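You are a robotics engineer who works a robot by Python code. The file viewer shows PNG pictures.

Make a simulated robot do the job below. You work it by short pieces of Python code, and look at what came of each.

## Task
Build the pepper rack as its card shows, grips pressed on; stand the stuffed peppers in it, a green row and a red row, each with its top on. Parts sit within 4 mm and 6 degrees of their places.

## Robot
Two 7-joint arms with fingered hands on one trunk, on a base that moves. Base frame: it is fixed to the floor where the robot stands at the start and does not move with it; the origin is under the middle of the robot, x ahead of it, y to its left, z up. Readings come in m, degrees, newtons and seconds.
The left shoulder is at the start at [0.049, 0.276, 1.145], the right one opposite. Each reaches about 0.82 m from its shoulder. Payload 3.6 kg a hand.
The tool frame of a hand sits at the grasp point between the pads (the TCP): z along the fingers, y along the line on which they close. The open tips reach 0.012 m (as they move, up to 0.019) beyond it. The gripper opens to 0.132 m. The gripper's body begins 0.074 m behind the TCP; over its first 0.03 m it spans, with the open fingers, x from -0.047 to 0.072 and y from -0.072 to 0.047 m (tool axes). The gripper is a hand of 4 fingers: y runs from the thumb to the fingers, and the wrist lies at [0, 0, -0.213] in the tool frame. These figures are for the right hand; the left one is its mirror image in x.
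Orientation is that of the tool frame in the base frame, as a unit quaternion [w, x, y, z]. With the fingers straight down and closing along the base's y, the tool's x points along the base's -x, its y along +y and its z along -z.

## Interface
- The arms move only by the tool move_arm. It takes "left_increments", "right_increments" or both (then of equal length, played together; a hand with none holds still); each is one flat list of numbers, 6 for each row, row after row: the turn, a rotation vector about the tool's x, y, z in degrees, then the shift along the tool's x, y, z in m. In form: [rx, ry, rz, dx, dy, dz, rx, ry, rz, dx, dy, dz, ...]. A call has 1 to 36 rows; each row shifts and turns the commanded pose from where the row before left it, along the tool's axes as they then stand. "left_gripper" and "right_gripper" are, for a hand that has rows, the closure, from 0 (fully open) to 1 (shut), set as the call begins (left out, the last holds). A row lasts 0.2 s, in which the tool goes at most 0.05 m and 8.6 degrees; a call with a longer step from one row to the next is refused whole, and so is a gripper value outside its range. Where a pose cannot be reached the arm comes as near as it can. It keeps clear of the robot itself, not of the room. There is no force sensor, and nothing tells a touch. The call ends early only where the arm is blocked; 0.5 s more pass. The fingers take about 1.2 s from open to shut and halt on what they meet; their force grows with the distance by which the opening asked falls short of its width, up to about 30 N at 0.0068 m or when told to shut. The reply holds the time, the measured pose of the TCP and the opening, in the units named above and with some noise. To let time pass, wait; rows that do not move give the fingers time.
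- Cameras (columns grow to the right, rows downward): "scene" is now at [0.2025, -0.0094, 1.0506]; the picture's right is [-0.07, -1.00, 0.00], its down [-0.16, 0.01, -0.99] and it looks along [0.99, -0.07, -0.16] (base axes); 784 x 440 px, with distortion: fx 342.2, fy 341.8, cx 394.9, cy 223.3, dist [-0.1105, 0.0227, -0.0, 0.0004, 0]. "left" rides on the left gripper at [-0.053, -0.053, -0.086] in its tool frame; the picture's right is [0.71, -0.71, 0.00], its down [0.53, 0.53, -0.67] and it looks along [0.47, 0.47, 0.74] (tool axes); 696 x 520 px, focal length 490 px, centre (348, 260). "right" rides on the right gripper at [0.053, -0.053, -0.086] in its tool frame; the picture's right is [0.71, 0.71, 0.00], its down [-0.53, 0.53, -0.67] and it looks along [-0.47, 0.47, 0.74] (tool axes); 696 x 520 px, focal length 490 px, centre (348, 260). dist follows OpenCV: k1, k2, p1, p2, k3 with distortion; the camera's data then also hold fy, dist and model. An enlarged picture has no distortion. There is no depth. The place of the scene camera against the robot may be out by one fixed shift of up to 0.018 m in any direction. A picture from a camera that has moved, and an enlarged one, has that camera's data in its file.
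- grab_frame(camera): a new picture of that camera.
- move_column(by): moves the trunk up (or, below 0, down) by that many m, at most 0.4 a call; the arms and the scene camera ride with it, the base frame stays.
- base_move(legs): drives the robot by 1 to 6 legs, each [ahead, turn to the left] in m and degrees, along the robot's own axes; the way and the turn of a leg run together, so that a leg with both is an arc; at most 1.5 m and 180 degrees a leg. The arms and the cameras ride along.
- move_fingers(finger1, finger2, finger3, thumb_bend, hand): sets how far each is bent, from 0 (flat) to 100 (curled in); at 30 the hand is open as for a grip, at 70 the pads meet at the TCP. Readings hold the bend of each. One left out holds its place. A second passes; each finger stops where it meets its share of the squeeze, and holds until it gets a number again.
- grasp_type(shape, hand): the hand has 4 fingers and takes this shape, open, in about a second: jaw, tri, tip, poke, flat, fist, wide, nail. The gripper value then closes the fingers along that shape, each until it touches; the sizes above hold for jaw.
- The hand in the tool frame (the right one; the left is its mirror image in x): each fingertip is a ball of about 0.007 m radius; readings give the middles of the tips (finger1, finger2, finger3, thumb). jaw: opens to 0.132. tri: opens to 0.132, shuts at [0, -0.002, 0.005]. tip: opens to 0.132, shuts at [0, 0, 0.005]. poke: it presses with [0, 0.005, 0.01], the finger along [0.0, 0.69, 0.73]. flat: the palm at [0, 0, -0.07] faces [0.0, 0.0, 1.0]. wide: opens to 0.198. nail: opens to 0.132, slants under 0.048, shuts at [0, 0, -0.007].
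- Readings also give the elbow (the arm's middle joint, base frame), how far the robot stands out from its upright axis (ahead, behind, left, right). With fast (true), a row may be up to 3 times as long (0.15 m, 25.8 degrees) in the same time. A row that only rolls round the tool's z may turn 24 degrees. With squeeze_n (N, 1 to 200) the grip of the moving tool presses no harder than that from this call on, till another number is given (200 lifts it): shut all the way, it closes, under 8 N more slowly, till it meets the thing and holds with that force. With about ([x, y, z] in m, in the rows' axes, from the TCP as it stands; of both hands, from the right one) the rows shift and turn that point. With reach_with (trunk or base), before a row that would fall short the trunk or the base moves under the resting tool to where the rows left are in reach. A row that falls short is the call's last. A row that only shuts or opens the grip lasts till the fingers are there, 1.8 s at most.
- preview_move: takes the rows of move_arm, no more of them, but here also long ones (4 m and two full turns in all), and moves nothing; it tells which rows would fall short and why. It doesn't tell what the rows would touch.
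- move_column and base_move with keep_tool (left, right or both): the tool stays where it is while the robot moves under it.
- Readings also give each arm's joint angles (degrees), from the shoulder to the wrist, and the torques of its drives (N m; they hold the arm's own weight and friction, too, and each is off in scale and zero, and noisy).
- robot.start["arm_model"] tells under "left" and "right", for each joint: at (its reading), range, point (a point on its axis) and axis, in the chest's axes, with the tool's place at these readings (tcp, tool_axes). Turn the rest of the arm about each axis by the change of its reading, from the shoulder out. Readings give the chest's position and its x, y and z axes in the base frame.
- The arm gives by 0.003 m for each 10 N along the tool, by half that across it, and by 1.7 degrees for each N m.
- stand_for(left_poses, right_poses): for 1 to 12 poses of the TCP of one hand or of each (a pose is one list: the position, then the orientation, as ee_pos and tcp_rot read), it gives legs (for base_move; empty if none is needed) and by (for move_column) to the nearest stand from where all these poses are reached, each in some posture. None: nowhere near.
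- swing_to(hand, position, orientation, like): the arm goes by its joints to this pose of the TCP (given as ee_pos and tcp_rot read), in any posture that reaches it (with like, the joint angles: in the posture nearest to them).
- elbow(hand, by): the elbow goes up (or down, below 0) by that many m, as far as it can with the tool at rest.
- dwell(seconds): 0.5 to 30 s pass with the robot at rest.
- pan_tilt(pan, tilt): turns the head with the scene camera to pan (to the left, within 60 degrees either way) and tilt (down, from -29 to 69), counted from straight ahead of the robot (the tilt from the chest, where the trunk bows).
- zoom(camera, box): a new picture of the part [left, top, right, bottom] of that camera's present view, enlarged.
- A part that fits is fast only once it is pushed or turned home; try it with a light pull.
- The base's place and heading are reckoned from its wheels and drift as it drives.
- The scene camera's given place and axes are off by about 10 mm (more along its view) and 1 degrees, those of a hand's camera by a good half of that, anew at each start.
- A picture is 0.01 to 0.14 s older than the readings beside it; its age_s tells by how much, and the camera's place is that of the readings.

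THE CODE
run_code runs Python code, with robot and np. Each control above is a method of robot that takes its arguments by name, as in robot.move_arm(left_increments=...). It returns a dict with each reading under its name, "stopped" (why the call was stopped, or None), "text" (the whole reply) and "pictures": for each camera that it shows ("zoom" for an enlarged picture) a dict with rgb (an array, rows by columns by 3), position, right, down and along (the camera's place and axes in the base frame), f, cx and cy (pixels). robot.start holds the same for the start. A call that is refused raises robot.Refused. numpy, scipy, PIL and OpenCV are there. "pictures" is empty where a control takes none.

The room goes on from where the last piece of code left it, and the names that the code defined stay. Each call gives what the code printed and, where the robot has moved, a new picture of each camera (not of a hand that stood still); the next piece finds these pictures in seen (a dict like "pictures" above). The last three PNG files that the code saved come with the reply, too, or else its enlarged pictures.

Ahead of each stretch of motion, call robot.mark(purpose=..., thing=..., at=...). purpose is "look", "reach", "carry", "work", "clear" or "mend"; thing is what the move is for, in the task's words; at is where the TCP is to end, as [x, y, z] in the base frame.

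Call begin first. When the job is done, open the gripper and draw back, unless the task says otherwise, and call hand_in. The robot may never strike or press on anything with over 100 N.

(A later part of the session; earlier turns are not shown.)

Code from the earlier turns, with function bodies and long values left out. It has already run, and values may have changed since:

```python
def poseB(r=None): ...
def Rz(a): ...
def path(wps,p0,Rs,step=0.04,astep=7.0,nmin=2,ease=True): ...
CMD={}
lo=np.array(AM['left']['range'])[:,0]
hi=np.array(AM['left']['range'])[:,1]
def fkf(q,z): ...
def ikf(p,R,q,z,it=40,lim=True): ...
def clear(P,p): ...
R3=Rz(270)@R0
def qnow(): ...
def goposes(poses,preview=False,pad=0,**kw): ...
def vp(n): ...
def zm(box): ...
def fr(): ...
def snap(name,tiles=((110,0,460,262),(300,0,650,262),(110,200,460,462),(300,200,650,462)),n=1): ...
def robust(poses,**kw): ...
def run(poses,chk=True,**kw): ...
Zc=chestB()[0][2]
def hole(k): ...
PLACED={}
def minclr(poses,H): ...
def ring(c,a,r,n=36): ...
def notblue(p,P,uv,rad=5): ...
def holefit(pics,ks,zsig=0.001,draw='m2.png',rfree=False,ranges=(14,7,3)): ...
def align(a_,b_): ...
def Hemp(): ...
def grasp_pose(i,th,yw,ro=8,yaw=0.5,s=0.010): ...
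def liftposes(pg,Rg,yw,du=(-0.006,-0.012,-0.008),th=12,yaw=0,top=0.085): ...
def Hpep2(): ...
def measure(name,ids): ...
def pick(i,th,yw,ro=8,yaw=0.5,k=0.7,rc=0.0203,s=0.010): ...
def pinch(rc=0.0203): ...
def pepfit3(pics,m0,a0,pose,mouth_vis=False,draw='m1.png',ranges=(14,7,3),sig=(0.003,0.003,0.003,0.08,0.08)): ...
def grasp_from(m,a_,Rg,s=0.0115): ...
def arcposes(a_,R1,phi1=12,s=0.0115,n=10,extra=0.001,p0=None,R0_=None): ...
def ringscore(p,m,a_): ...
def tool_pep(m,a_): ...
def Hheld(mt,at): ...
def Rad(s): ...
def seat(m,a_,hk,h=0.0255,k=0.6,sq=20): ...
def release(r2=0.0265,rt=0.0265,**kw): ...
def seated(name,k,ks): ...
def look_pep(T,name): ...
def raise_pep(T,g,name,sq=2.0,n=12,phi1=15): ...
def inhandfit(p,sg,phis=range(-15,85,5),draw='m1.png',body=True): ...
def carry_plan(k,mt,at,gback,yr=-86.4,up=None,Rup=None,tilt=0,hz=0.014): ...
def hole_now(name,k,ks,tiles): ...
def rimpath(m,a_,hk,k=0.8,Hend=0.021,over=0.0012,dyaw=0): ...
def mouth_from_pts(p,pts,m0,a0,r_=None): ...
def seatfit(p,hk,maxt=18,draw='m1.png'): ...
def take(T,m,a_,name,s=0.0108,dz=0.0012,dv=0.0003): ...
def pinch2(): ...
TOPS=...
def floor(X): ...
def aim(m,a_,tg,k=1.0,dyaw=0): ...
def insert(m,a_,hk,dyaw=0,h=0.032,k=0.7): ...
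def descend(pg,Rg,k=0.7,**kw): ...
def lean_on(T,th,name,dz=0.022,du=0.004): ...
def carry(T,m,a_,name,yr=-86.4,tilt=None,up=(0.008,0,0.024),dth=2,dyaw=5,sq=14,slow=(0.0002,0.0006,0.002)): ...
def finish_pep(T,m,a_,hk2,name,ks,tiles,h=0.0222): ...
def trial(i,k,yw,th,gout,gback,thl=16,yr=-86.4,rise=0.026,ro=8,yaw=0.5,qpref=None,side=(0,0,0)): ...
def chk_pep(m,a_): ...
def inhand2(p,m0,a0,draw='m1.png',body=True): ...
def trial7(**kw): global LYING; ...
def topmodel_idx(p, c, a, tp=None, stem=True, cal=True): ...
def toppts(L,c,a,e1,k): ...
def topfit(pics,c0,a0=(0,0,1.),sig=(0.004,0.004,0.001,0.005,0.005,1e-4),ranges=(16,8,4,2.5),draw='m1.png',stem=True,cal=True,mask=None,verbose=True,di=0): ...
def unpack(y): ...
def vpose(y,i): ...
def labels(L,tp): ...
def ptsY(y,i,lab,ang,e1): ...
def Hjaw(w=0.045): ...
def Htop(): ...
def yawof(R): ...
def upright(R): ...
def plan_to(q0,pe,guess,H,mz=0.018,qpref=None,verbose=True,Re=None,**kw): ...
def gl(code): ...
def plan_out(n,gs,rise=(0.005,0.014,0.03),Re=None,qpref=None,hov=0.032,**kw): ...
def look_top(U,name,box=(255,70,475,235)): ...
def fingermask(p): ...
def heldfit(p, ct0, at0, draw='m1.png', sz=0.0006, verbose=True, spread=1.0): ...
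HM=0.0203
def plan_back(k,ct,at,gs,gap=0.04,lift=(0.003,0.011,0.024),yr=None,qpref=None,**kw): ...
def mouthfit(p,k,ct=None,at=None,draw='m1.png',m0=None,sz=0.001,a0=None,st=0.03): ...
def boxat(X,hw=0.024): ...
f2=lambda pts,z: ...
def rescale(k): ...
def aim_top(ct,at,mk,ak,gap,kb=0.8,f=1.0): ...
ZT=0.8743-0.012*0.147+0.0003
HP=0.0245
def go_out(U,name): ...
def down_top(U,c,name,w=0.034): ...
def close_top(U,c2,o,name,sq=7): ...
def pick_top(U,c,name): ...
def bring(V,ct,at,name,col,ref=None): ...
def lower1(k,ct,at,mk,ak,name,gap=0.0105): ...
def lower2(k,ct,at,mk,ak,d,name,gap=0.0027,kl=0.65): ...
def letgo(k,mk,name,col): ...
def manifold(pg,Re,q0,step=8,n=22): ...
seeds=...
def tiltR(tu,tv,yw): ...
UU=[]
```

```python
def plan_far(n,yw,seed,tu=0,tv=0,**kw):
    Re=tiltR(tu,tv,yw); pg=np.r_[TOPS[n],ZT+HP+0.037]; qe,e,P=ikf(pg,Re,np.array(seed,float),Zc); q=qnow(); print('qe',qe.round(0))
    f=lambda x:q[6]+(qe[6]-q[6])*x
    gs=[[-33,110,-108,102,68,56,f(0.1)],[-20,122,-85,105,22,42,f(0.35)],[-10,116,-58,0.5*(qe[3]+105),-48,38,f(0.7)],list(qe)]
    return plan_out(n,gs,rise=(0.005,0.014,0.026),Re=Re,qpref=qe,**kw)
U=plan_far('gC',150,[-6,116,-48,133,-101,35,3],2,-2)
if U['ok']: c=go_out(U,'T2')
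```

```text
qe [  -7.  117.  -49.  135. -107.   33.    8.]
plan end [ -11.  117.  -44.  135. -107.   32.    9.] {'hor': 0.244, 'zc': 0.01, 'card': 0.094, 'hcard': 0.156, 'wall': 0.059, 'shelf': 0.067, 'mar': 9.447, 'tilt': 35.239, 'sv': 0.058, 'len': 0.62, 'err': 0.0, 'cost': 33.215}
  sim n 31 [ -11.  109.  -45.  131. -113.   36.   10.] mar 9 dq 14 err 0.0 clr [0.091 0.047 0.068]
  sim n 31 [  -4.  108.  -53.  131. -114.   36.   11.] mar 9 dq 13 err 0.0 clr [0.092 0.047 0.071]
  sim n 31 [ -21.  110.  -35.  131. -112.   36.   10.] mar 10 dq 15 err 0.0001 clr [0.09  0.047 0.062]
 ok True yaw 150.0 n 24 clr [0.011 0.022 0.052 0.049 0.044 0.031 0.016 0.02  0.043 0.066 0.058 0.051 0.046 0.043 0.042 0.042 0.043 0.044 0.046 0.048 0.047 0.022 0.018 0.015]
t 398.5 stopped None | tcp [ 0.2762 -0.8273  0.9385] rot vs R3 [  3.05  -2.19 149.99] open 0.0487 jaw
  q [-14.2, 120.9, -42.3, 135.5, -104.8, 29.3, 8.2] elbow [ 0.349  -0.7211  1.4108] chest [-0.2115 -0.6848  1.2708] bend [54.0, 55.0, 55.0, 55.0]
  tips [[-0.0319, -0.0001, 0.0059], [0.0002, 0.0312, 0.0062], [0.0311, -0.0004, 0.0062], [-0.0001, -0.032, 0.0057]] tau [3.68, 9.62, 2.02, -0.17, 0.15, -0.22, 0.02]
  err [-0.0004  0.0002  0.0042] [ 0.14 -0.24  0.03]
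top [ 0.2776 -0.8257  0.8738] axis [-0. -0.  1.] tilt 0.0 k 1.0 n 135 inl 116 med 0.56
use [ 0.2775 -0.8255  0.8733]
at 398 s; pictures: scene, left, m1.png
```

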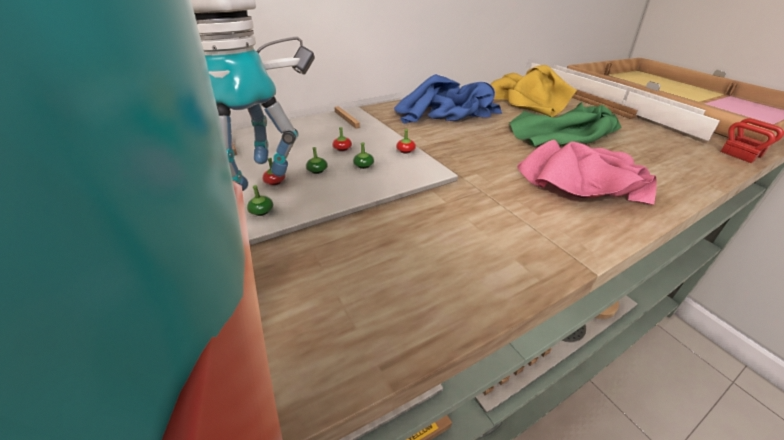

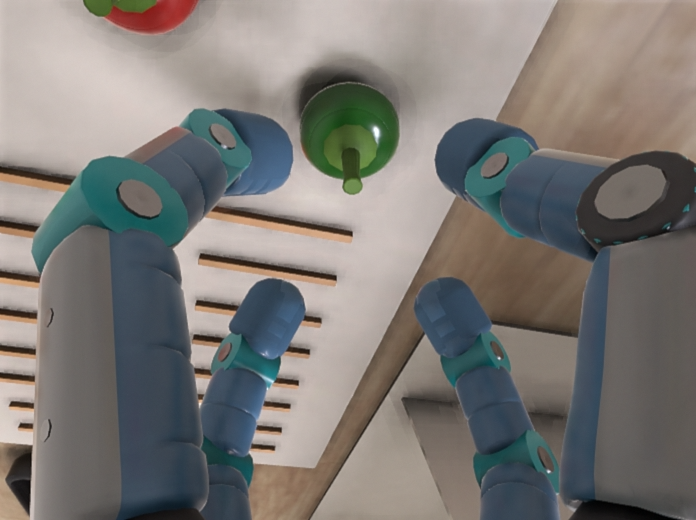

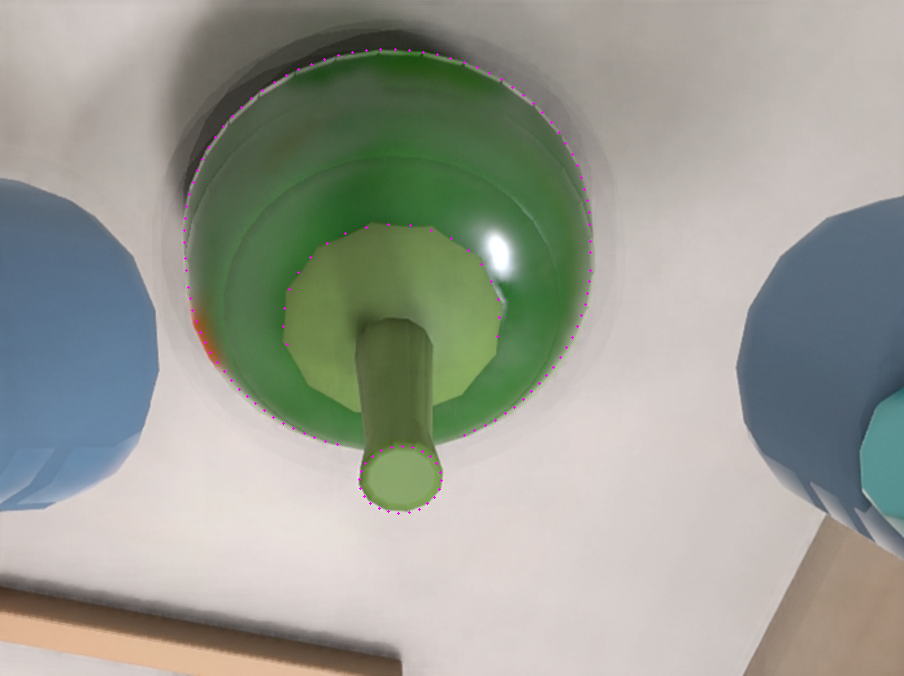

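```python
heldfit.__defaults__=('m1.png',0.00012,True,1.0); CC=np.array([-0.0002,0.0002,0.005])
def close_top(U,c2,o,name,sq=7):
    R=CMD['R']; d=R@((o-CC)*0.7); d=d if np.linalg.norm(d)>0.0009 else d*0; z0=CMD['est'][2]
    goposes([(CMD['p']+d,R)],pad=3,left_gripper=1.0,squeeze_n=sq)
    v=snap(name,tiles=((240,100,500,294),)); R=poseB()[1]; at=R.T@np.array([0,0,1.]); hz=(R.T@(c2-CMD['est']))[2]-0.0004
    ct=CC+at*(hz-CC[2])/at[2]; return heldfit(v['tiles'][0],ct,at)
ct,at=pick_top(U,c,'T2')
def back_far(k,ct,at,yr,**kw):
    q=qnow(); Re=Rz(yr)@R3; qe,e,P=ikf(hole(k)+[0,0,0.083],Re,np.array([-40,102,-116,100,80,64,yr],float),Zc); f=lambda x:q[6]+(qe[6]-q[6])*x
    gs=[[min(q[0],0)-5,116,-52,0.5*(q[3]+105),-48,38,f(0.3)],[-25,122,-82,105,22,42,f(0.65)],[-35,112,-106,105,66,55,f(0.9)],list(qe)]
    return plan_back(k,ct,at,gs,yr=yr,gap=0.034,**kw)
for yr in (-135,-45,45):
    V=back_far(1,ct,at,yr); V['yr']=yr; UU.append(V)
```

```text
t 399.8 stopped None | tcp [ 0.2791 -0.8258  0.9038] rot vs R3 [  3.05  -2.19 149.99] open 0.0338 jaw
  q [-15.3, 112.0, -41.8, 131.8, -111.6, 34.0, 10.2] elbow [ 0.3692 -0.7067  1.3653] chest [-0.2115 -0.6848  1.2708] bend [60.0, 60.0, 60.0, 59.0]
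  tips [[-0.0233, 0.0002, 0.0052], [-0.0001, 0.0231, 0.0048], [0.0228, -0.0004, 0.0053], [0.0, -0.0231, 0.0051]] tau [2.94, 9.6, 2.41, 0.48, 0.03, -0.11, 0.09]
  err [0.002  0.0009 0.0027] [ 0.14 -0.24  0.03]
top [ 0.2777 -0.8265  0.8729] axis [ 0.004 -0.012  1.   ] tilt 0.7 k 1.0 n 103 inl 91 med 0.35
stem in tool [ 0.0005 -0.0012  0.0063]
t 401.1 stopped None | tcp [ 0.2768 -0.8262  0.9032] rot vs R3 [  3.05  -2.19 149.99] open 0.0005 jaw
  q [-15.1, 111.4, -41.6, 131.8, -112.0, 34.7, 10.5] elbow [ 0.3701 -0.7059  1.364 ] chest [-0.2116 -0.6847  1.2709] bend [69.0, 69.0, 68.0, 69.0]
  tips [[-0.0082, 0.0003, 0.0061], [0.0001, 0.0067, 0.0069], [0.0086, -0.0002, 0.0056], [0.0002, -0.0085, 0.0061]] tau [3.17, 9.31, 2.35, 0.75, 0.23, -0.22, 0.08]
  err [0.0007 0.001  0.003 ] [ 0.14 -0.24  0.03]
held: rim [ 0.275  -0.8252  0.8735] axis [ 0.012 -0.023  1.   ] tilt 1.5 | tool rim [ 0.001  -0.0006  0.0294] axis [ 0.023  0.003 -1.   ] pinch [ 0.0016 -0.0005  0.0055] n 64 med 0.27 sc 3.48
plan end [ -35.   92. -133.   97.   86.   77. -151.] {'hor': 0.26, 'zc': 0.013, 'card': 0.092, 'hcard': 0.203, 'wall': 0.099, 'shelf': 0.055, 'mar': 11.949, 'tilt': 31.452, 'sv': 0.059, 'len': 0.538, 'err': 0.0, 'cost': 26.163}
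  sim n 35 [ -33.   89. -132.   96.   89.   74. -151.] mar 11 dq 13 err 0.0001 clr [0.086 0.087 0.054]
  sim n 35 [ -36.   90. -127.   96.   88.   72. -151.] mar 11 dq 13 err 0.0001 clr [0.092 0.087 0.053]
  sim n 35 [ -30.   88. -137.   96.   90.   76. -151.] mar 8 dq 14 err 0.0001 clr [0.08  0.087 0.056]
 ok True yaw -135 n 28 clr [0.017 0.026 0.034 0.039 0.042 0.045 0.047 0.049 0.051 0.053 0.055 0.058 0.061 0.064 0.069 0.061 0.047 0.032 0.016 0.022 0.027 0.03  0.025 0.024
 0.025 0.024 0.025 0.017]
plan end [ -36.   92. -133.   99.   88.   78.  -63.] {'hor': 0.333, 'zc': 0.013, 'card': 0.091, 'hcard': 0.175, 'wall': 0.11, 'shelf': 0.053, 'mar': 11.972, 'tilt': 29.239, 'sv': 0.058, 'len': 0.536, 'err': 0.0, 'cost': 23.305}
  sim n 38 [ -33.   89. -132.   97.   91.   75.  -63.] mar 11 dq 12 err 0.0 clr [0.086 0.098 0.053]
  sim n 38 [ -36.   89. -128.   97.   90.   73.  -63.] mar 11 dq 12 err 0.0 clr [0.092 0.098 0.052]
  sim n 38 [ -30.   88. -137.   97.   92.   77.  -63.] mar 8 dq 12 err 0.0 clr [0.079 0.098 0.054]
 ok True yaw -45 n 31 clr [0.016 0.023 0.03  0.034 0.038 0.04  0.042 0.043 0.044 0.046 0.047 0.048 0.05  0.052 0.054 0.057 0.06  0.064 0.068 0.065 0.056 0.046 0.035 0.02
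 0.018 0.023 0.028 0.027 0.025 0.025 0.018]
plan end [ -34.   93. -133.  101.   88.   75.   26.] {'hor': 0.506, 'zc': 0.013, 'card': 0.092, 'hcard': 0.054, 'wall': 0.114, 'shelf': 0.045, 'mar': 12.104, 'tilt': 24.208, 'sv': 0.057, 'len': 0.548, 'err': 0.0, 'cost': 29.928}
  sim n 46 [ -32.   90. -132.   99.   91.   72.   26.] mar 11 dq 10 err 0.0001 clr [0.087 0.102 0.045]
  sim n 46 [ -34.   91. -128.   99.   91.   70.   26.] mar 11 dq 9 err 0.0 clr [0.093 0.102 0.045]
  sim n 46 [ -29.   90. -136.   99.   92.   74.   26.] mar 9 dq 10 err 0.0001 clr [0.082 0.102 0.046]
 ok True yaw 45 n 39 clr [0.015 0.02  0.025 0.029 0.033 0.036 0.039 0.041 0.042 0.043 0.044 0.045 0.046 0.047 0.048 0.049 0.05  0.052 0.054 0.057 0.06  0.063 0.066 0.07
 0.074 0.066 0.057 0.047 0.037 0.025 0.019 0.017 0.02  0.022 0.025 0.027 0.022 0.023 0.02 ]
at 401 s; pictures: scene, left, m2.png, m1.png
```

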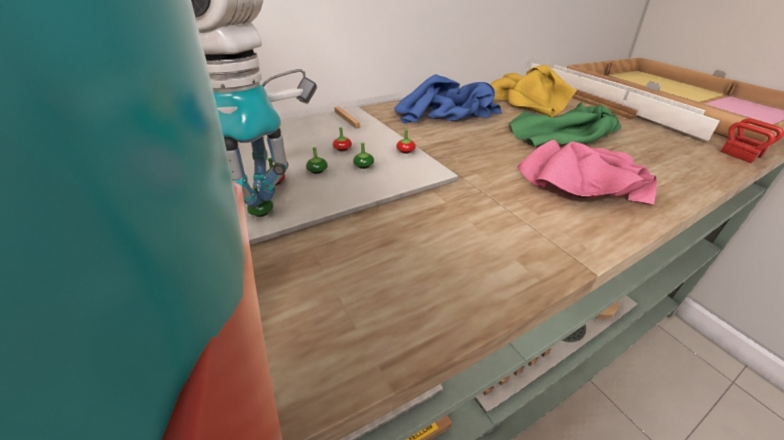

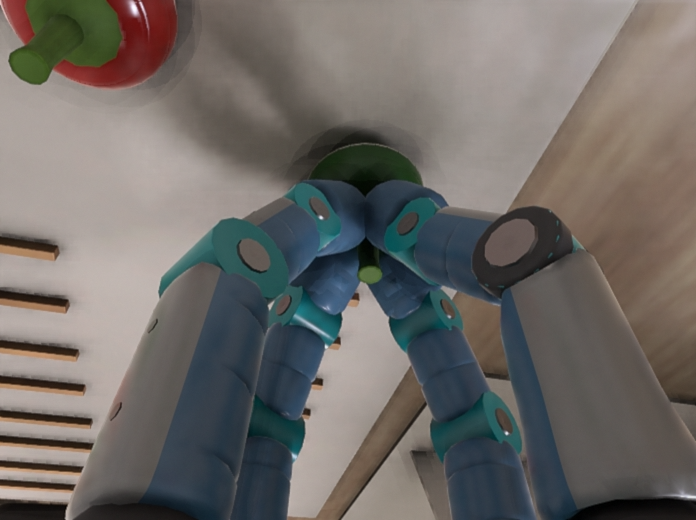

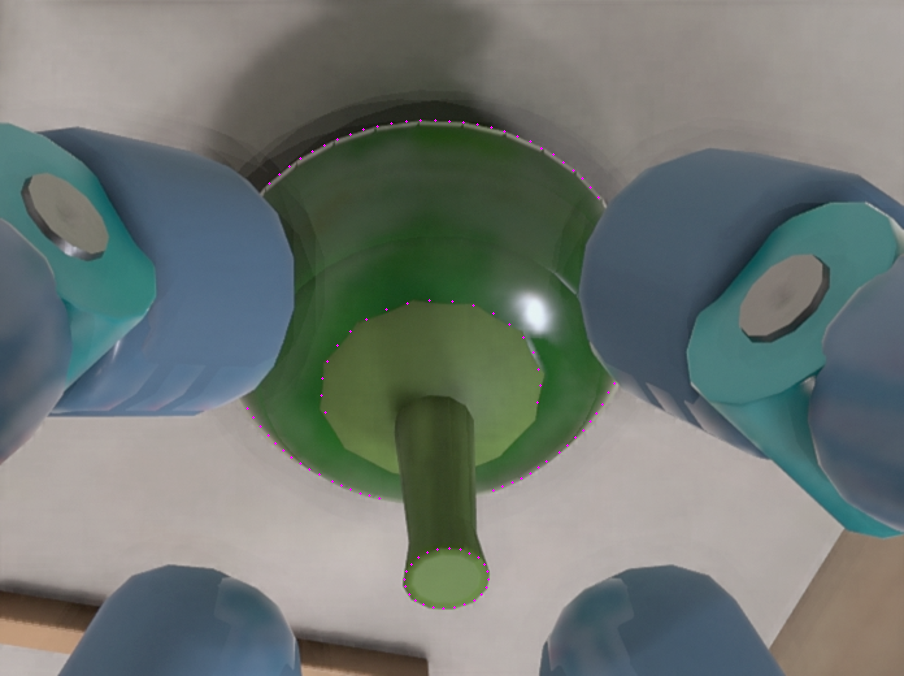

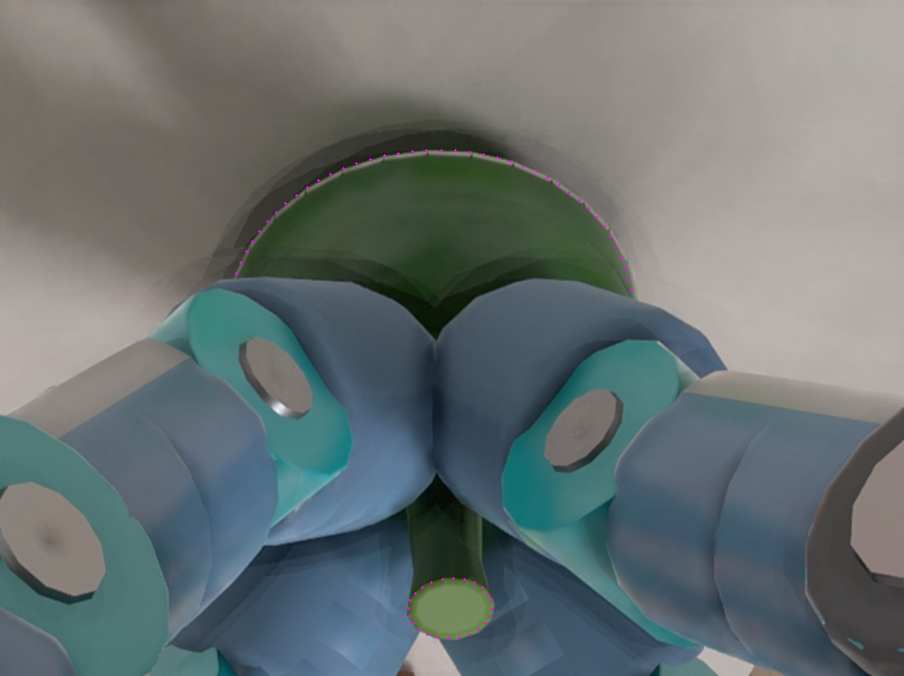

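```python
c_rC,a,inl,x=topfit([vp('T2c')[0]],[0.343,-0.857,ZT],sig=(0.005,0.005,0.001,0.002,0.002,1e-5),ranges=(40,20,8,4),draw=None)
V=UU[-3]; V['ps']=[(CMD['p']+[0,0,0.0005],CMD['R'])]+V['ps']
ct,at,mk,ak=bring(V,ct,at,'T2d','green')
```

```text
top [ 0.3442 -0.859   0.8724] axis [ 0.001 -0.001  1.   ] tilt 0.1 k 1.0 n 76 inl 61 med 0.53
t 408.0 stopped None | tcp [ 0.3194 -0.3256  1.0201] rot vs R3 [  -1.69   -0.26 -134.82] open 0.0037 jaw
  q [-43.6, 94.0, -123.1, 96.9, 82.9, 74.7, -150.1] elbow [ 0.3685 -0.5981  1.3112] chest [-0.2115 -0.6845  1.2704] bend [70.0, 70.0, 70.0, 68.0]
  tips [[-0.0053, -0.0001, 0.0049], [-0.0001, 0.0054, 0.0047], [0.0085, 0.0004, 0.005], [0.0009, -0.008, 0.005]] tau [-7.82, 9.08, -5.45, -1.25, 0.07, 0.01, 0.04]
  err [0.     0.0024 0.0013] [0.12 0.06 0.17]
held: rim [ 0.3181 -0.3291  0.9907] axis [0.018 0.031 0.999] tilt 2.0 | tool rim [ 0.0019 -0.0012  0.0293] axis [-0.012  0.015 -1.   ] pinch [ 0.0016 -0.0009  0.0055] n 66 med 0.37 sc 3.22
mouth 1 [ 0.3169 -0.3297  0.955 ] vs [-0.0016 -0.0002  0.0198] axis [ 0.011 -0.009 -1.   ] tilt 0.8 n 74 med 0.17 sd [0.0002 0.     0.0003 0.0147 0.0085]
at 408 s; pictures: scene, left, m1.png, m2.png
```

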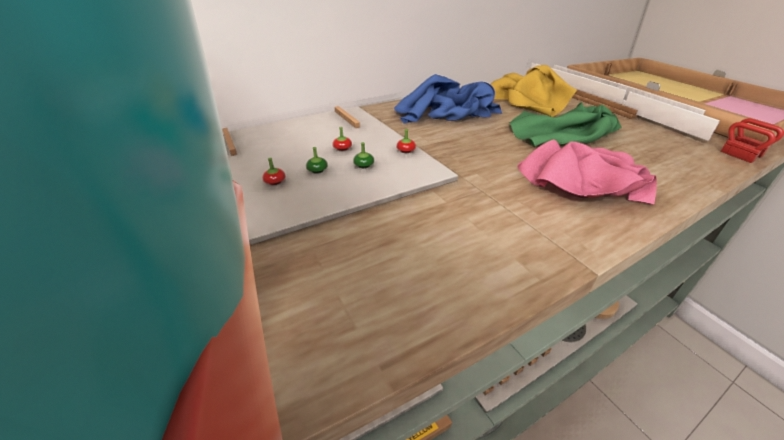

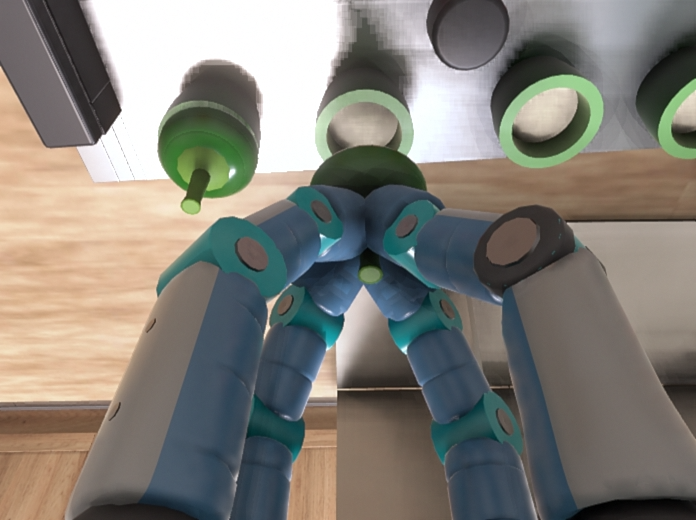

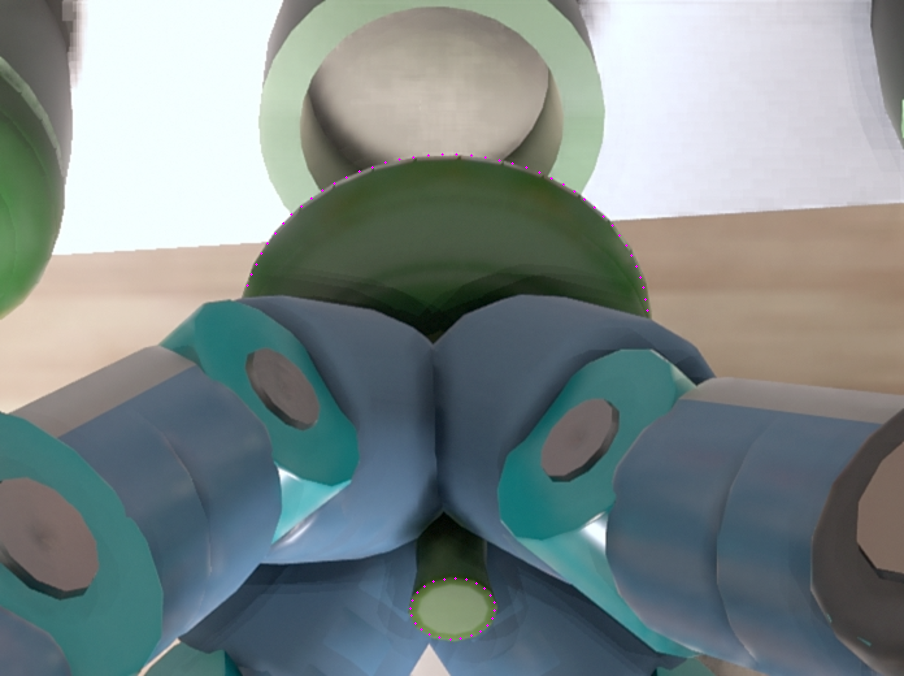

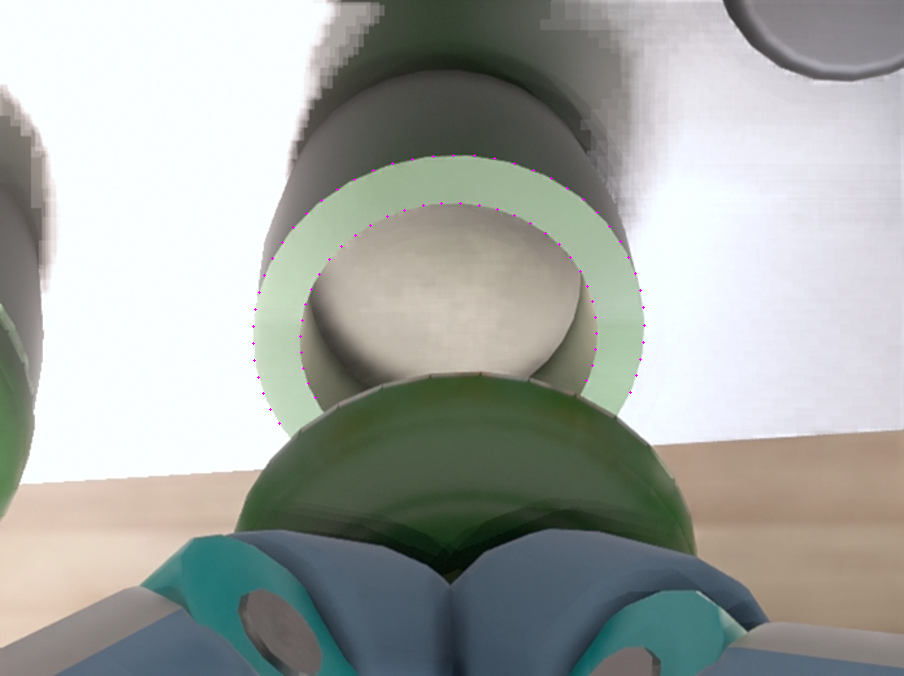

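```python
TOPS['rC']=tuple(c_rC[:2])
pz=zm(boxat(hole(0)+[0,0,0.028],0.03)); c0_,a0_,inl,x=topfit([pz],hole(0)+[-0.003,0,0.02],sig=(0.003,0.003,0.003,0.06,0.06,1e-5),ranges=(16,8,4,2),draw='m3.png')
print(heldfit(vp('T2d')[1],ct,at,draw=None,sz=0.002))
def refpos(p,k,x0=None):
    if PLACED[k]>0.97: return topfit([p],hole(k)+[-0.001,0,HM] if x0 is None else x0,sig=(0.003,0.003,0.001 if x0 is None else 0.0005,0.01,0.01,1e-5),ranges=(24,12,6,3),draw=None,verbose=False)[0]
    import io,contextlib
    with contextlib.redirect_stdout(io.StringIO()): return mouthfit(p,k,draw=None,m0=x0,st=0.01)[0]
def lower1(k,ct,at,mk,ak,name,gap=0.0100,kb=0.7):
    pt,Rt=aim_top(ct,at,mk,ak,gap,kb=kb); up=np.array([0,0,1.])
    ps=path([(pt+0.006*up,Rt)],CMD['p'],CMD['R'],0.008,2.5,ease=False)+[(pt+0.003*up,Rt),(pt,Rt)]; assert robust(ps,verbose=False); run(ps)
    v=snap(name,tiles=((240,90,500,284),)); ct,at=heldfit(v['tiles'][0],ct,at,draw=None)
    mk,a2=mouthfit(v['tiles'][0],k,ct,at,m0=mk,draw='m2.png',st=0.005,a0=ak,sz=0.0006); d=CMD['est']+poseB()[1]@ct-mk; print('rim-mouth',d.round(4)); return ct,at,mk,d
def lower2(k,ct,at,mk,ak,d,name,ref,gap=0.0022,kl=0.65):
    r0=refpos(fr(),ref); pt=CMD['p']+np.r_[-kl*d[:2],gap-d[2]]
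    ps=path([(np.r_[pt[:2],0.55*CMD['p'][2]+0.45*pt[2]],None),(pt,None)],CMD['p'],CMD['R'],0.003,2.5,ease=False); run(ps,squeeze_n=4)
    v=snap(name,tiles=((240,90,500,284),)); ct,at=heldfit(v['tiles'][0],ct,at); r1=refpos(v['full'],ref,r0); mk=mk+(r1-r0); print('frame shift',(r1-r0).round(4))
    d=CMD['est']+poseB()[1]@ct-mk; print('rim-mouth',d.round(4)); return ct,at,mk,d
fr(); ct,at=heldfit(vp('T2d')[1],ct+[-0.0003,-0.0003,-0.0006],at,draw=None)
ct,at,mk,d=lower1(1,ct,at,mk,ak,'T2e')
```

```text
top [ 0.3135 -0.2772  0.9564] axis [-0.002 -0.006  1.   ] tilt 0.3 k 1.0 n 125 inl 113 med 0.34
held: rim [ 0.3187 -0.329   0.9923] axis [0.044 0.032 0.999] tilt 3.1 | tool rim [ 0.0014 -0.0016  0.0278] axis [-0.031 -0.003 -1.   ] pinch [ 0.0007 -0.0017  0.0055] n 66 med 0.25 sc 3.4
(array([ 0.0014, -0.0016,  0.0278]), array([-0.0313, -0.0033, -0.9995]))
held: rim [ 0.3183 -0.3291  0.9914] axis [0.028 0.031 0.999] tilt 2.4 | tool rim [ 0.0017 -0.0014  0.0287] axis [-0.019  0.008 -1.   ] pinch [ 0.0012 -0.0012  0.0055] n 66 med 0.27 sc 3.4
t 409.5 stopped None | tcp [ 0.3154 -0.3275  0.9944] rot vs R3 [   1.29    0.49 -134.73] open 0.0025 jaw
  q [-41.9, 92.8, -121.3, 99.1, 87.5, 70.3, -153.6] elbow [ 0.3708 -0.5962  1.3016] chest [-0.2114 -0.6843  1.2704] bend [70.0, 70.0, 70.0, 69.0]
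  tips [[-0.0053, -0.0001, 0.0049], [-0.0001, 0.0054, 0.0047], [0.0085, 0.0004, 0.005], [0.0009, -0.008, 0.005]] tau [-7.0, 9.72, -5.37, -0.52, 0.07, -0.08, 0.06]
  err [-0.0015  0.0014  0.0015] [0.01 0.06 0.25]
held: rim [ 0.315  -0.3293  0.9656] axis [0.006 0.007 1.   ] tilt 0.6 | tool rim [ 0.0019 -0.0009  0.0287] axis [-0.028  0.    -1.   ] pinch [ 0.0013 -0.0009  0.0055] n 59 med 0.25 sc 2.86
mouth 1 [ 0.3176 -0.3308  0.9549] vs [-0.001  -0.0013  0.0197] axis [ 0.012 -0.009 -1.   ] tilt 0.8 n 49 med 0.13 sd [0.0002 0.     0.0004 0.0053 0.0046]
rim-mouth [-0.0026  0.0015  0.0106]
at 409 s; pictures: scene, left, m3.png, m2.png
```

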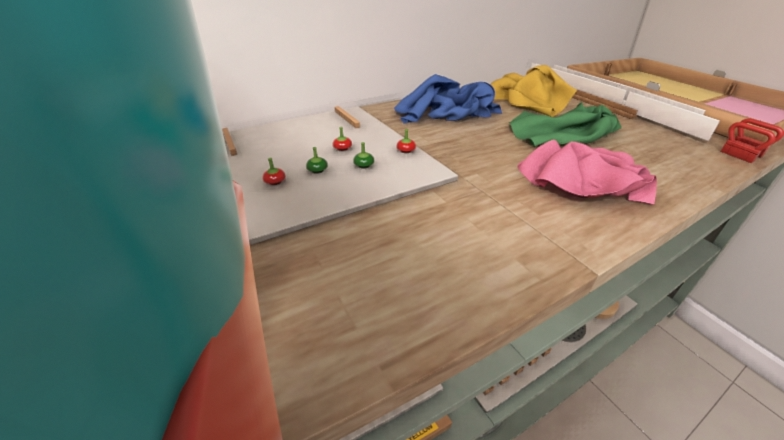

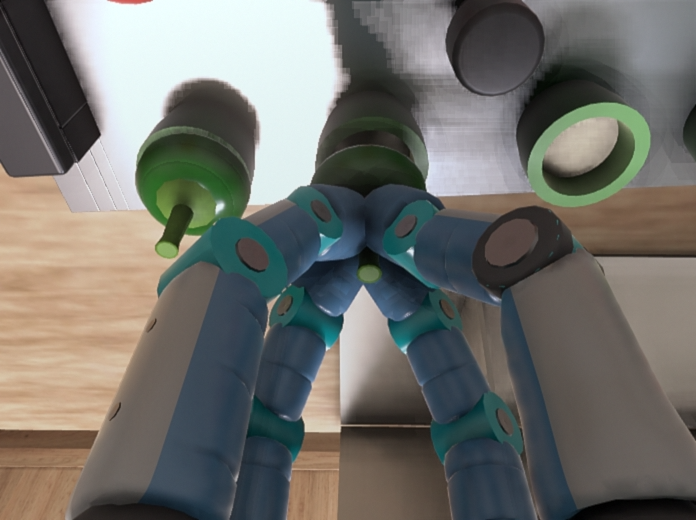

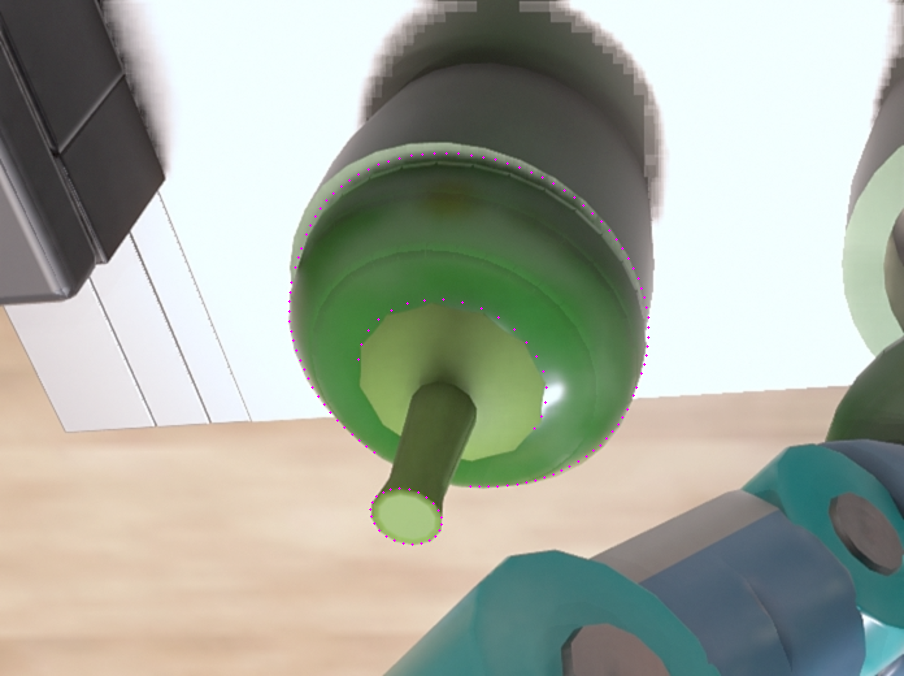

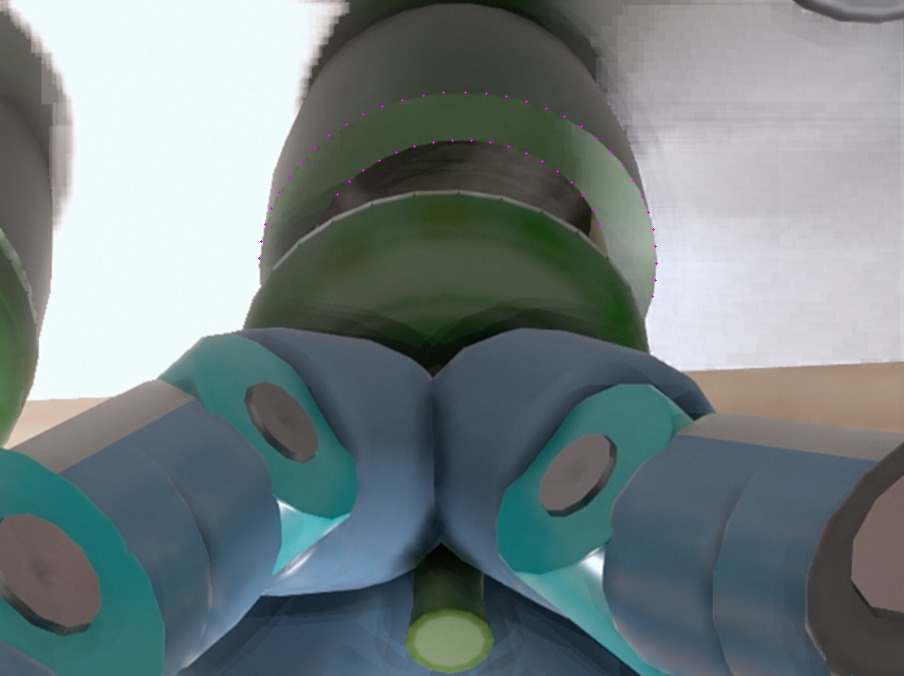

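```python
def lower2(k,ct,at,mk,ak,d,name,ref,gap=0.0022,kl=0.75):
    r0=refpos(fr(),ref); pt=CMD['p']+np.r_[-kl*d[:2],gap-d[2]]; z0=CMD['p'][2]; dz=pt[2]-z0
    if np.hypot(*d[:2])>0.0015: ps=[(np.r_[0.25*CMD['p'][:2]+0.75*pt[:2],z0+0.15*dz],CMD['R'])]+[(np.r_[pt[:2],z0+f*dz],CMD['R']) for f in (0.36,0.7,1.0)]
    else: ps=[(np.r_[pt[:2],z0+f*dz],CMD['R']) for f in (0.33,0.68,1.0)]
    run(ps,squeeze_n=5)
    v=snap(name,tiles=((240,90,500,284),)); ct,at=heldfit(v['tiles'][0],ct,at); r1=refpos(v['full'],ref,r0); mk=mk+(r1-r0); print('frame shift',(r1-r0).round(4))
    d=CMD['est']+poseB()[1]@ct-mk; print('rim-mouth',d.round(4)); return ct,at,mk,d
ct,at,mk,d=lower2(1,ct,at,mk,ak,d,'T2f',2,kl=0.85)
```

```text
t 410.8 stopped None | tcp [ 0.319  -0.3284  0.9843] rot vs R3 [   1.29    0.49 -134.73] open 0.0029 jaw
  q [-41.1, 92.4, -120.7, 98.3, 87.8, 69.1, -152.9] elbow [ 0.3706 -0.5971  1.2983] chest [-0.2115 -0.6843  1.2704] bend [70.0, 70.0, 69.0, 68.0]
  tips [[-0.007, 0.0001, 0.0056], [-0.0001, 0.0054, 0.0047], [0.0085, 0.0004, 0.005], [0.0, -0.0088, 0.0049]] tau [-7.53, 9.76, -5.27, -0.68, 0.17, -0.12, 0.05]
  err [-0.0001  0.0017 -0.0001] [0.01 0.06 0.25]
held: rim [ 0.3186 -0.3303  0.9555] axis [0.026 0.025 0.999] tilt 2.0 | tool rim [ 0.0022 -0.001   0.0287] axis [-0.054 -0.001 -0.999] pinch [ 0.0009 -0.001   0.0055] n 57 med 0.19 sc 3.11
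frame shift [-0.0003  0.0008 -0.0009]
rim-mouth [ 0.0013 -0.0003  0.0014]
at 411 s; pictures: scene, left, m1.png
```

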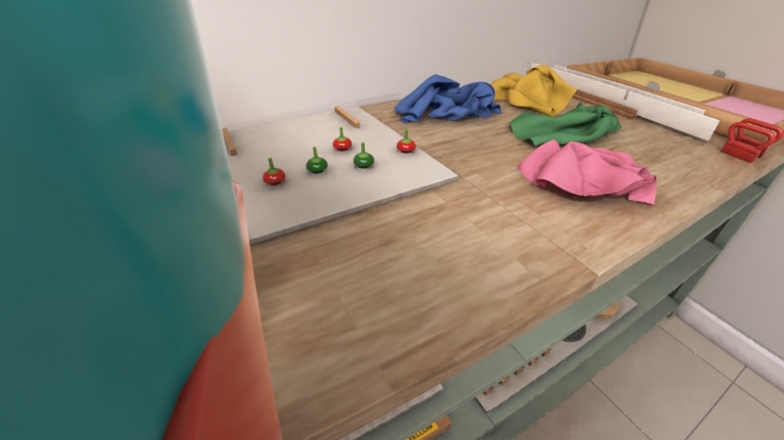

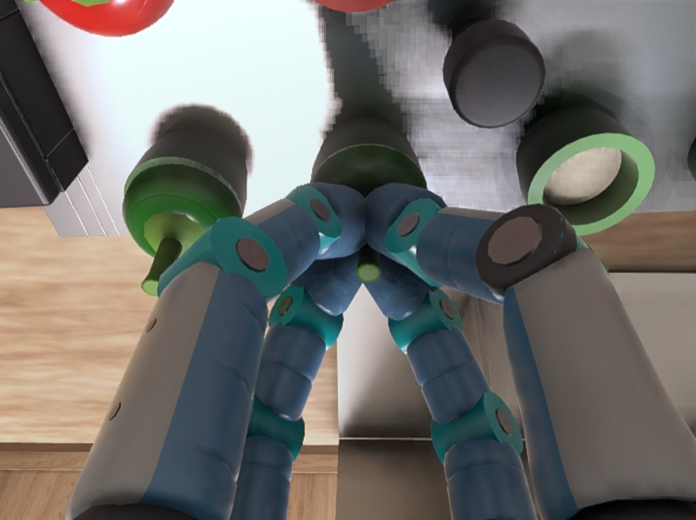

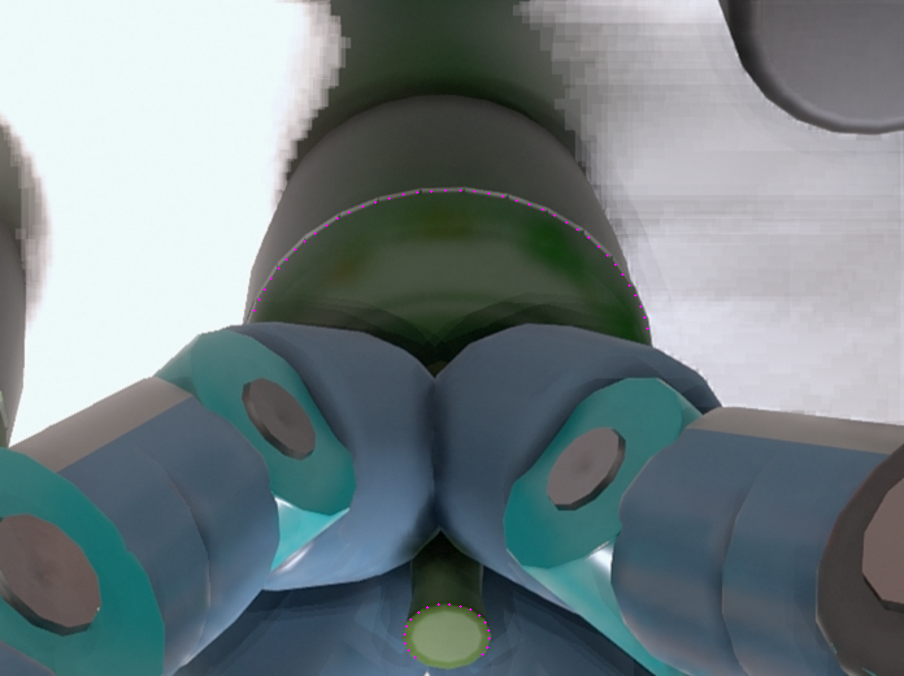

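```python
c4,a4=letgo(1,mk,'T2h','green')
U=plan_far('rC',150,[-5,112,-50,120,-98,33,0])
```

```text
t 412.3 stopped None | tcp [ 0.319  -0.3282  0.9845] rot vs R3 [   1.29    0.49 -134.73] open 0.0494 jaw
  q [-41.1, 92.4, -120.7, 98.3, 87.8, 69.1, -152.9] elbow [ 0.3706 -0.5971  1.2983] chest [-0.2114 -0.6844  1.2704] bend [55.0, 55.0, 55.0, 55.0]
  tips [[-0.0306, 0.0001, 0.005], [-0.0001, 0.0316, 0.0052], [0.0308, -0.0002, 0.0049], [-0.0002, -0.0311, 0.005]] tau [-7.41, 9.44, -5.34, -0.75, 0.12, -0.1, 0.09]
  err [-0.0001  0.0019  0.0001] [0.01 0.06 0.25]
top [ 0.3186 -0.3298  0.9535] axis [0.    0.005 1.   ] tilt 0.3 k 1.0 n 121 inl 104 med 0.38
rim-mouth [ 0.0013  0.0002 -0.0005]
qe [ -4. 116. -50. 122. -91.  31. -12.]
plan end [ -7. 117. -47. 122. -91.  31. -12.] {'hor': 0.226, 'zc': 0.01, 'card': 0.096, 'hcard': 0.161, 'wall': 0.059, 'shelf': 0.068, 'mar': 22.199, 'tilt': 27.417, 'sv': 0.056, 'len': 0.578, 'err': 0.0, 'cost': 25.628}
  sim n 30 [ -7. 109. -47. 119. -98.  33.  -8.] mar 18 dq 13 err 0.0 clr [0.093 0.048 0.069]
  sim n 30 [ -9. 109. -45. 118. -99.  34.  -8.] mar 18 dq 13 err 0.0 clr [0.098 0.048 0.068]
  sim n 30 [ -5. 110. -49. 119. -98.  33.  -8.] mar 18 dq 13 err 0.0 clr [0.088 0.048 0.07 ]
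 ok True yaw 150.0 n 23 clr [0.013 0.021 0.053 0.044 0.028 0.022 0.02  0.04  0.054 0.045 0.041 0.037 0.035 0.035 0.035 0.036 0.038 0.04  0.043 0.037 0.018 0.018 0.015]
at 412 s; pictures: scene, left, m1.png
```

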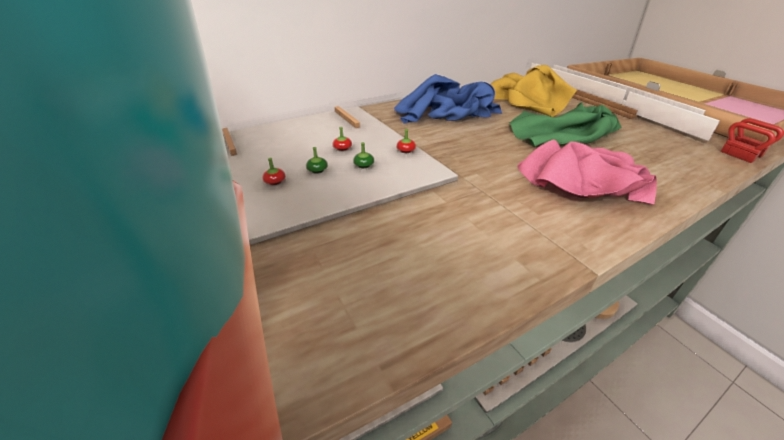

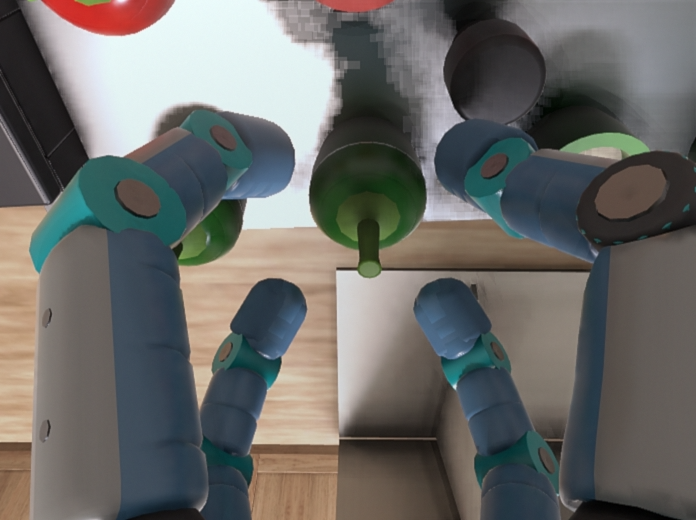

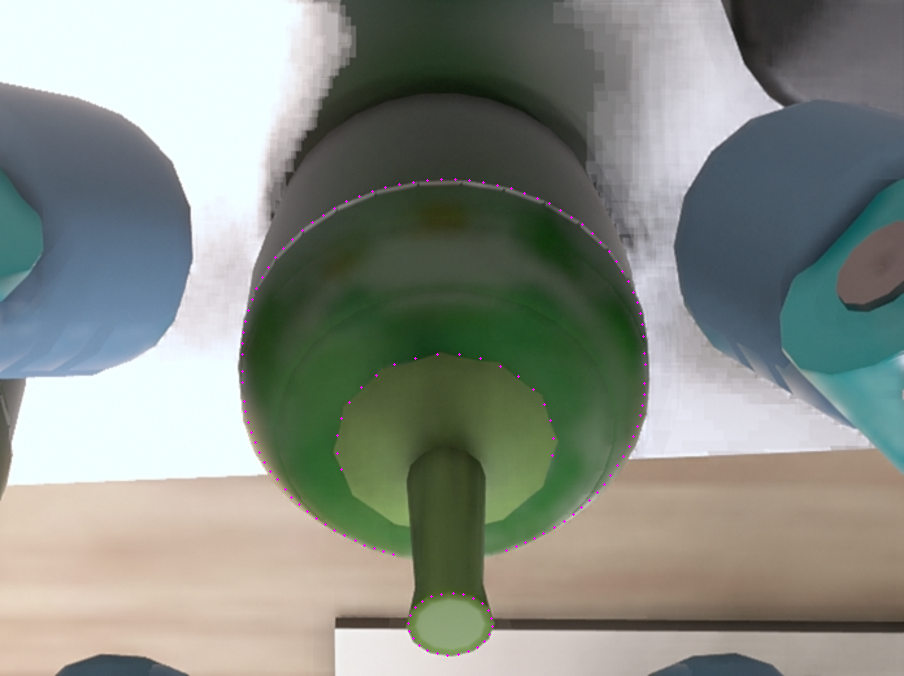

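```python
c=go_out(U,'T3'); ct,at=pick_top(U,c,'T3')
if ct is not None: V=back_far(5,ct,at,-135)
```

```text
t 418.1 stopped None | tcp [ 0.3451 -0.8583  0.9364] rot vs R3 [  0.03   0.15 149.8 ] open 0.0499 jaw
  q [-17.0, 120.7, -39.7, 121.9, -85.5, 26.7, -14.9] elbow [ 0.3526 -0.7205  1.4058] chest [-0.2114 -0.6848  1.2704] bend [55.0, 55.0, 55.0, 55.0]
  tips [[-0.0306, 0.0001, 0.005], [-0.0001, 0.0316, 0.0052], [0.0327, 0.0002, 0.0049], [-0.0002, -0.0311, 0.005]] tau [4.46, 10.03, 1.94, -1.3, 0.18, -0.19, 0.04]
  err [0.0009 0.0008 0.0021] [-0.1   0.05 -0.2 ]
top [ 0.3429 -0.8586  0.8729] axis [-0.001 -0.005  1.   ] tilt 0.3 k 1.0 n 135 inl 123 med 0.4
use [ 0.3429 -0.8586  0.8729]
t 419.3 stopped None | tcp [ 0.3428 -0.8578  0.9025] rot vs R3 [  0.03   0.15 149.8 ] open 0.0322 jaw
  q [-18.1, 111.6, -36.9, 119.2, -96.3, 31.8, -8.5] elbow [ 0.3685 -0.7081  1.363 ] chest [-0.2115 -0.6848  1.2705] bend [62.0, 62.0, 62.0, 60.0]
  tips [[-0.0206, -0.0005, 0.0038], [-0.0007, 0.0209, 0.0036], [0.0208, 0.0005, 0.0044], [0.0004, -0.022, 0.005]] tau [3.83, 10.24, 2.96, -0.28, -0.01, -0.16, 0.07]
  err [0.0011 0.002  0.0011] [-0.1   0.05 -0.2 ]
top [ 0.3435 -0.8587  0.8728] axis [ 0.001 -0.01   1.   ] tilt 0.6 k 1.0 n 91 inl 84 med 0.33
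stem in tool [-0.0009  0.0002  0.0046]
t 421.4 stopped None | tcp [ 0.3426 -0.8577  0.9027] rot vs R3 [  0.03   0.15 149.8 ] open 0.0017 jaw
  q [-18.1, 111.6, -37.0, 119.3, -96.3, 31.8, -8.5] elbow [ 0.3685 -0.7081  1.363 ] chest [-0.2115 -0.6848  1.2704] bend [70.0, 70.0, 70.0, 69.0]
  tips [[-0.0072, -0.0005, 0.0049], [0.0002, 0.0074, 0.0045], [0.0084, 0.0005, 0.0052], [-0.0002, -0.0064, 0.005]] tau [3.67, 9.62, 2.84, -0.58, 0.07, -0.13, 0.04]
  err [0.0009 0.0021 0.0013] [-0.1   0.05 -0.2 ]
held: rim [ 0.3415 -0.8579  0.8733] axis [0.023 0.003 1.   ] tilt 1.3 | tool rim [ 0.0011 -0.0001  0.0288] axis [-0.018  0.012 -1.   ] pinch [0.0007 0.0002 0.0055] n 64 med 0.32 sc 3.29
plan end [ -33.   94. -133.   87.   84.   74. -139.] {'hor': 0.389, 'zc': 0.014, 'card': 0.092, 'hcard': 0.261, 'wall': 0.057, 'shelf': 0.057, 'mar': 13.94, 'tilt': 21.027, 'sv': 0.056, 'len': 0.563, 'err': 0.0, 'cost': 22.154}
  sim n 30 [ -30.   90. -133.   86.   86.   71. -139.] mar 13 dq 12 err 0.0 clr [0.087 0.065 0.057]
  sim n 30 [ -33.   91. -128.   86.   85.   69. -139.] mar 18 dq 12 err 0.0 clr [0.092 0.065 0.056]
  sim n 30 [ -27.   90. -137.   86.   88.   73. -139.] mar 8 dq 12 err 0.0 clr [0.081 0.065 0.058]
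 ok True yaw -135 n 23 clr [0.018 0.029 0.035 0.038 0.04  0.042 0.043 0.044 0.046 0.048 0.051 0.055 0.061 0.068 0.055 0.035 0.019 0.019 0.022 0.023 0.024 0.024 0.017]
at 421 s; pictures: scene, left, m2.png, m1.png
```

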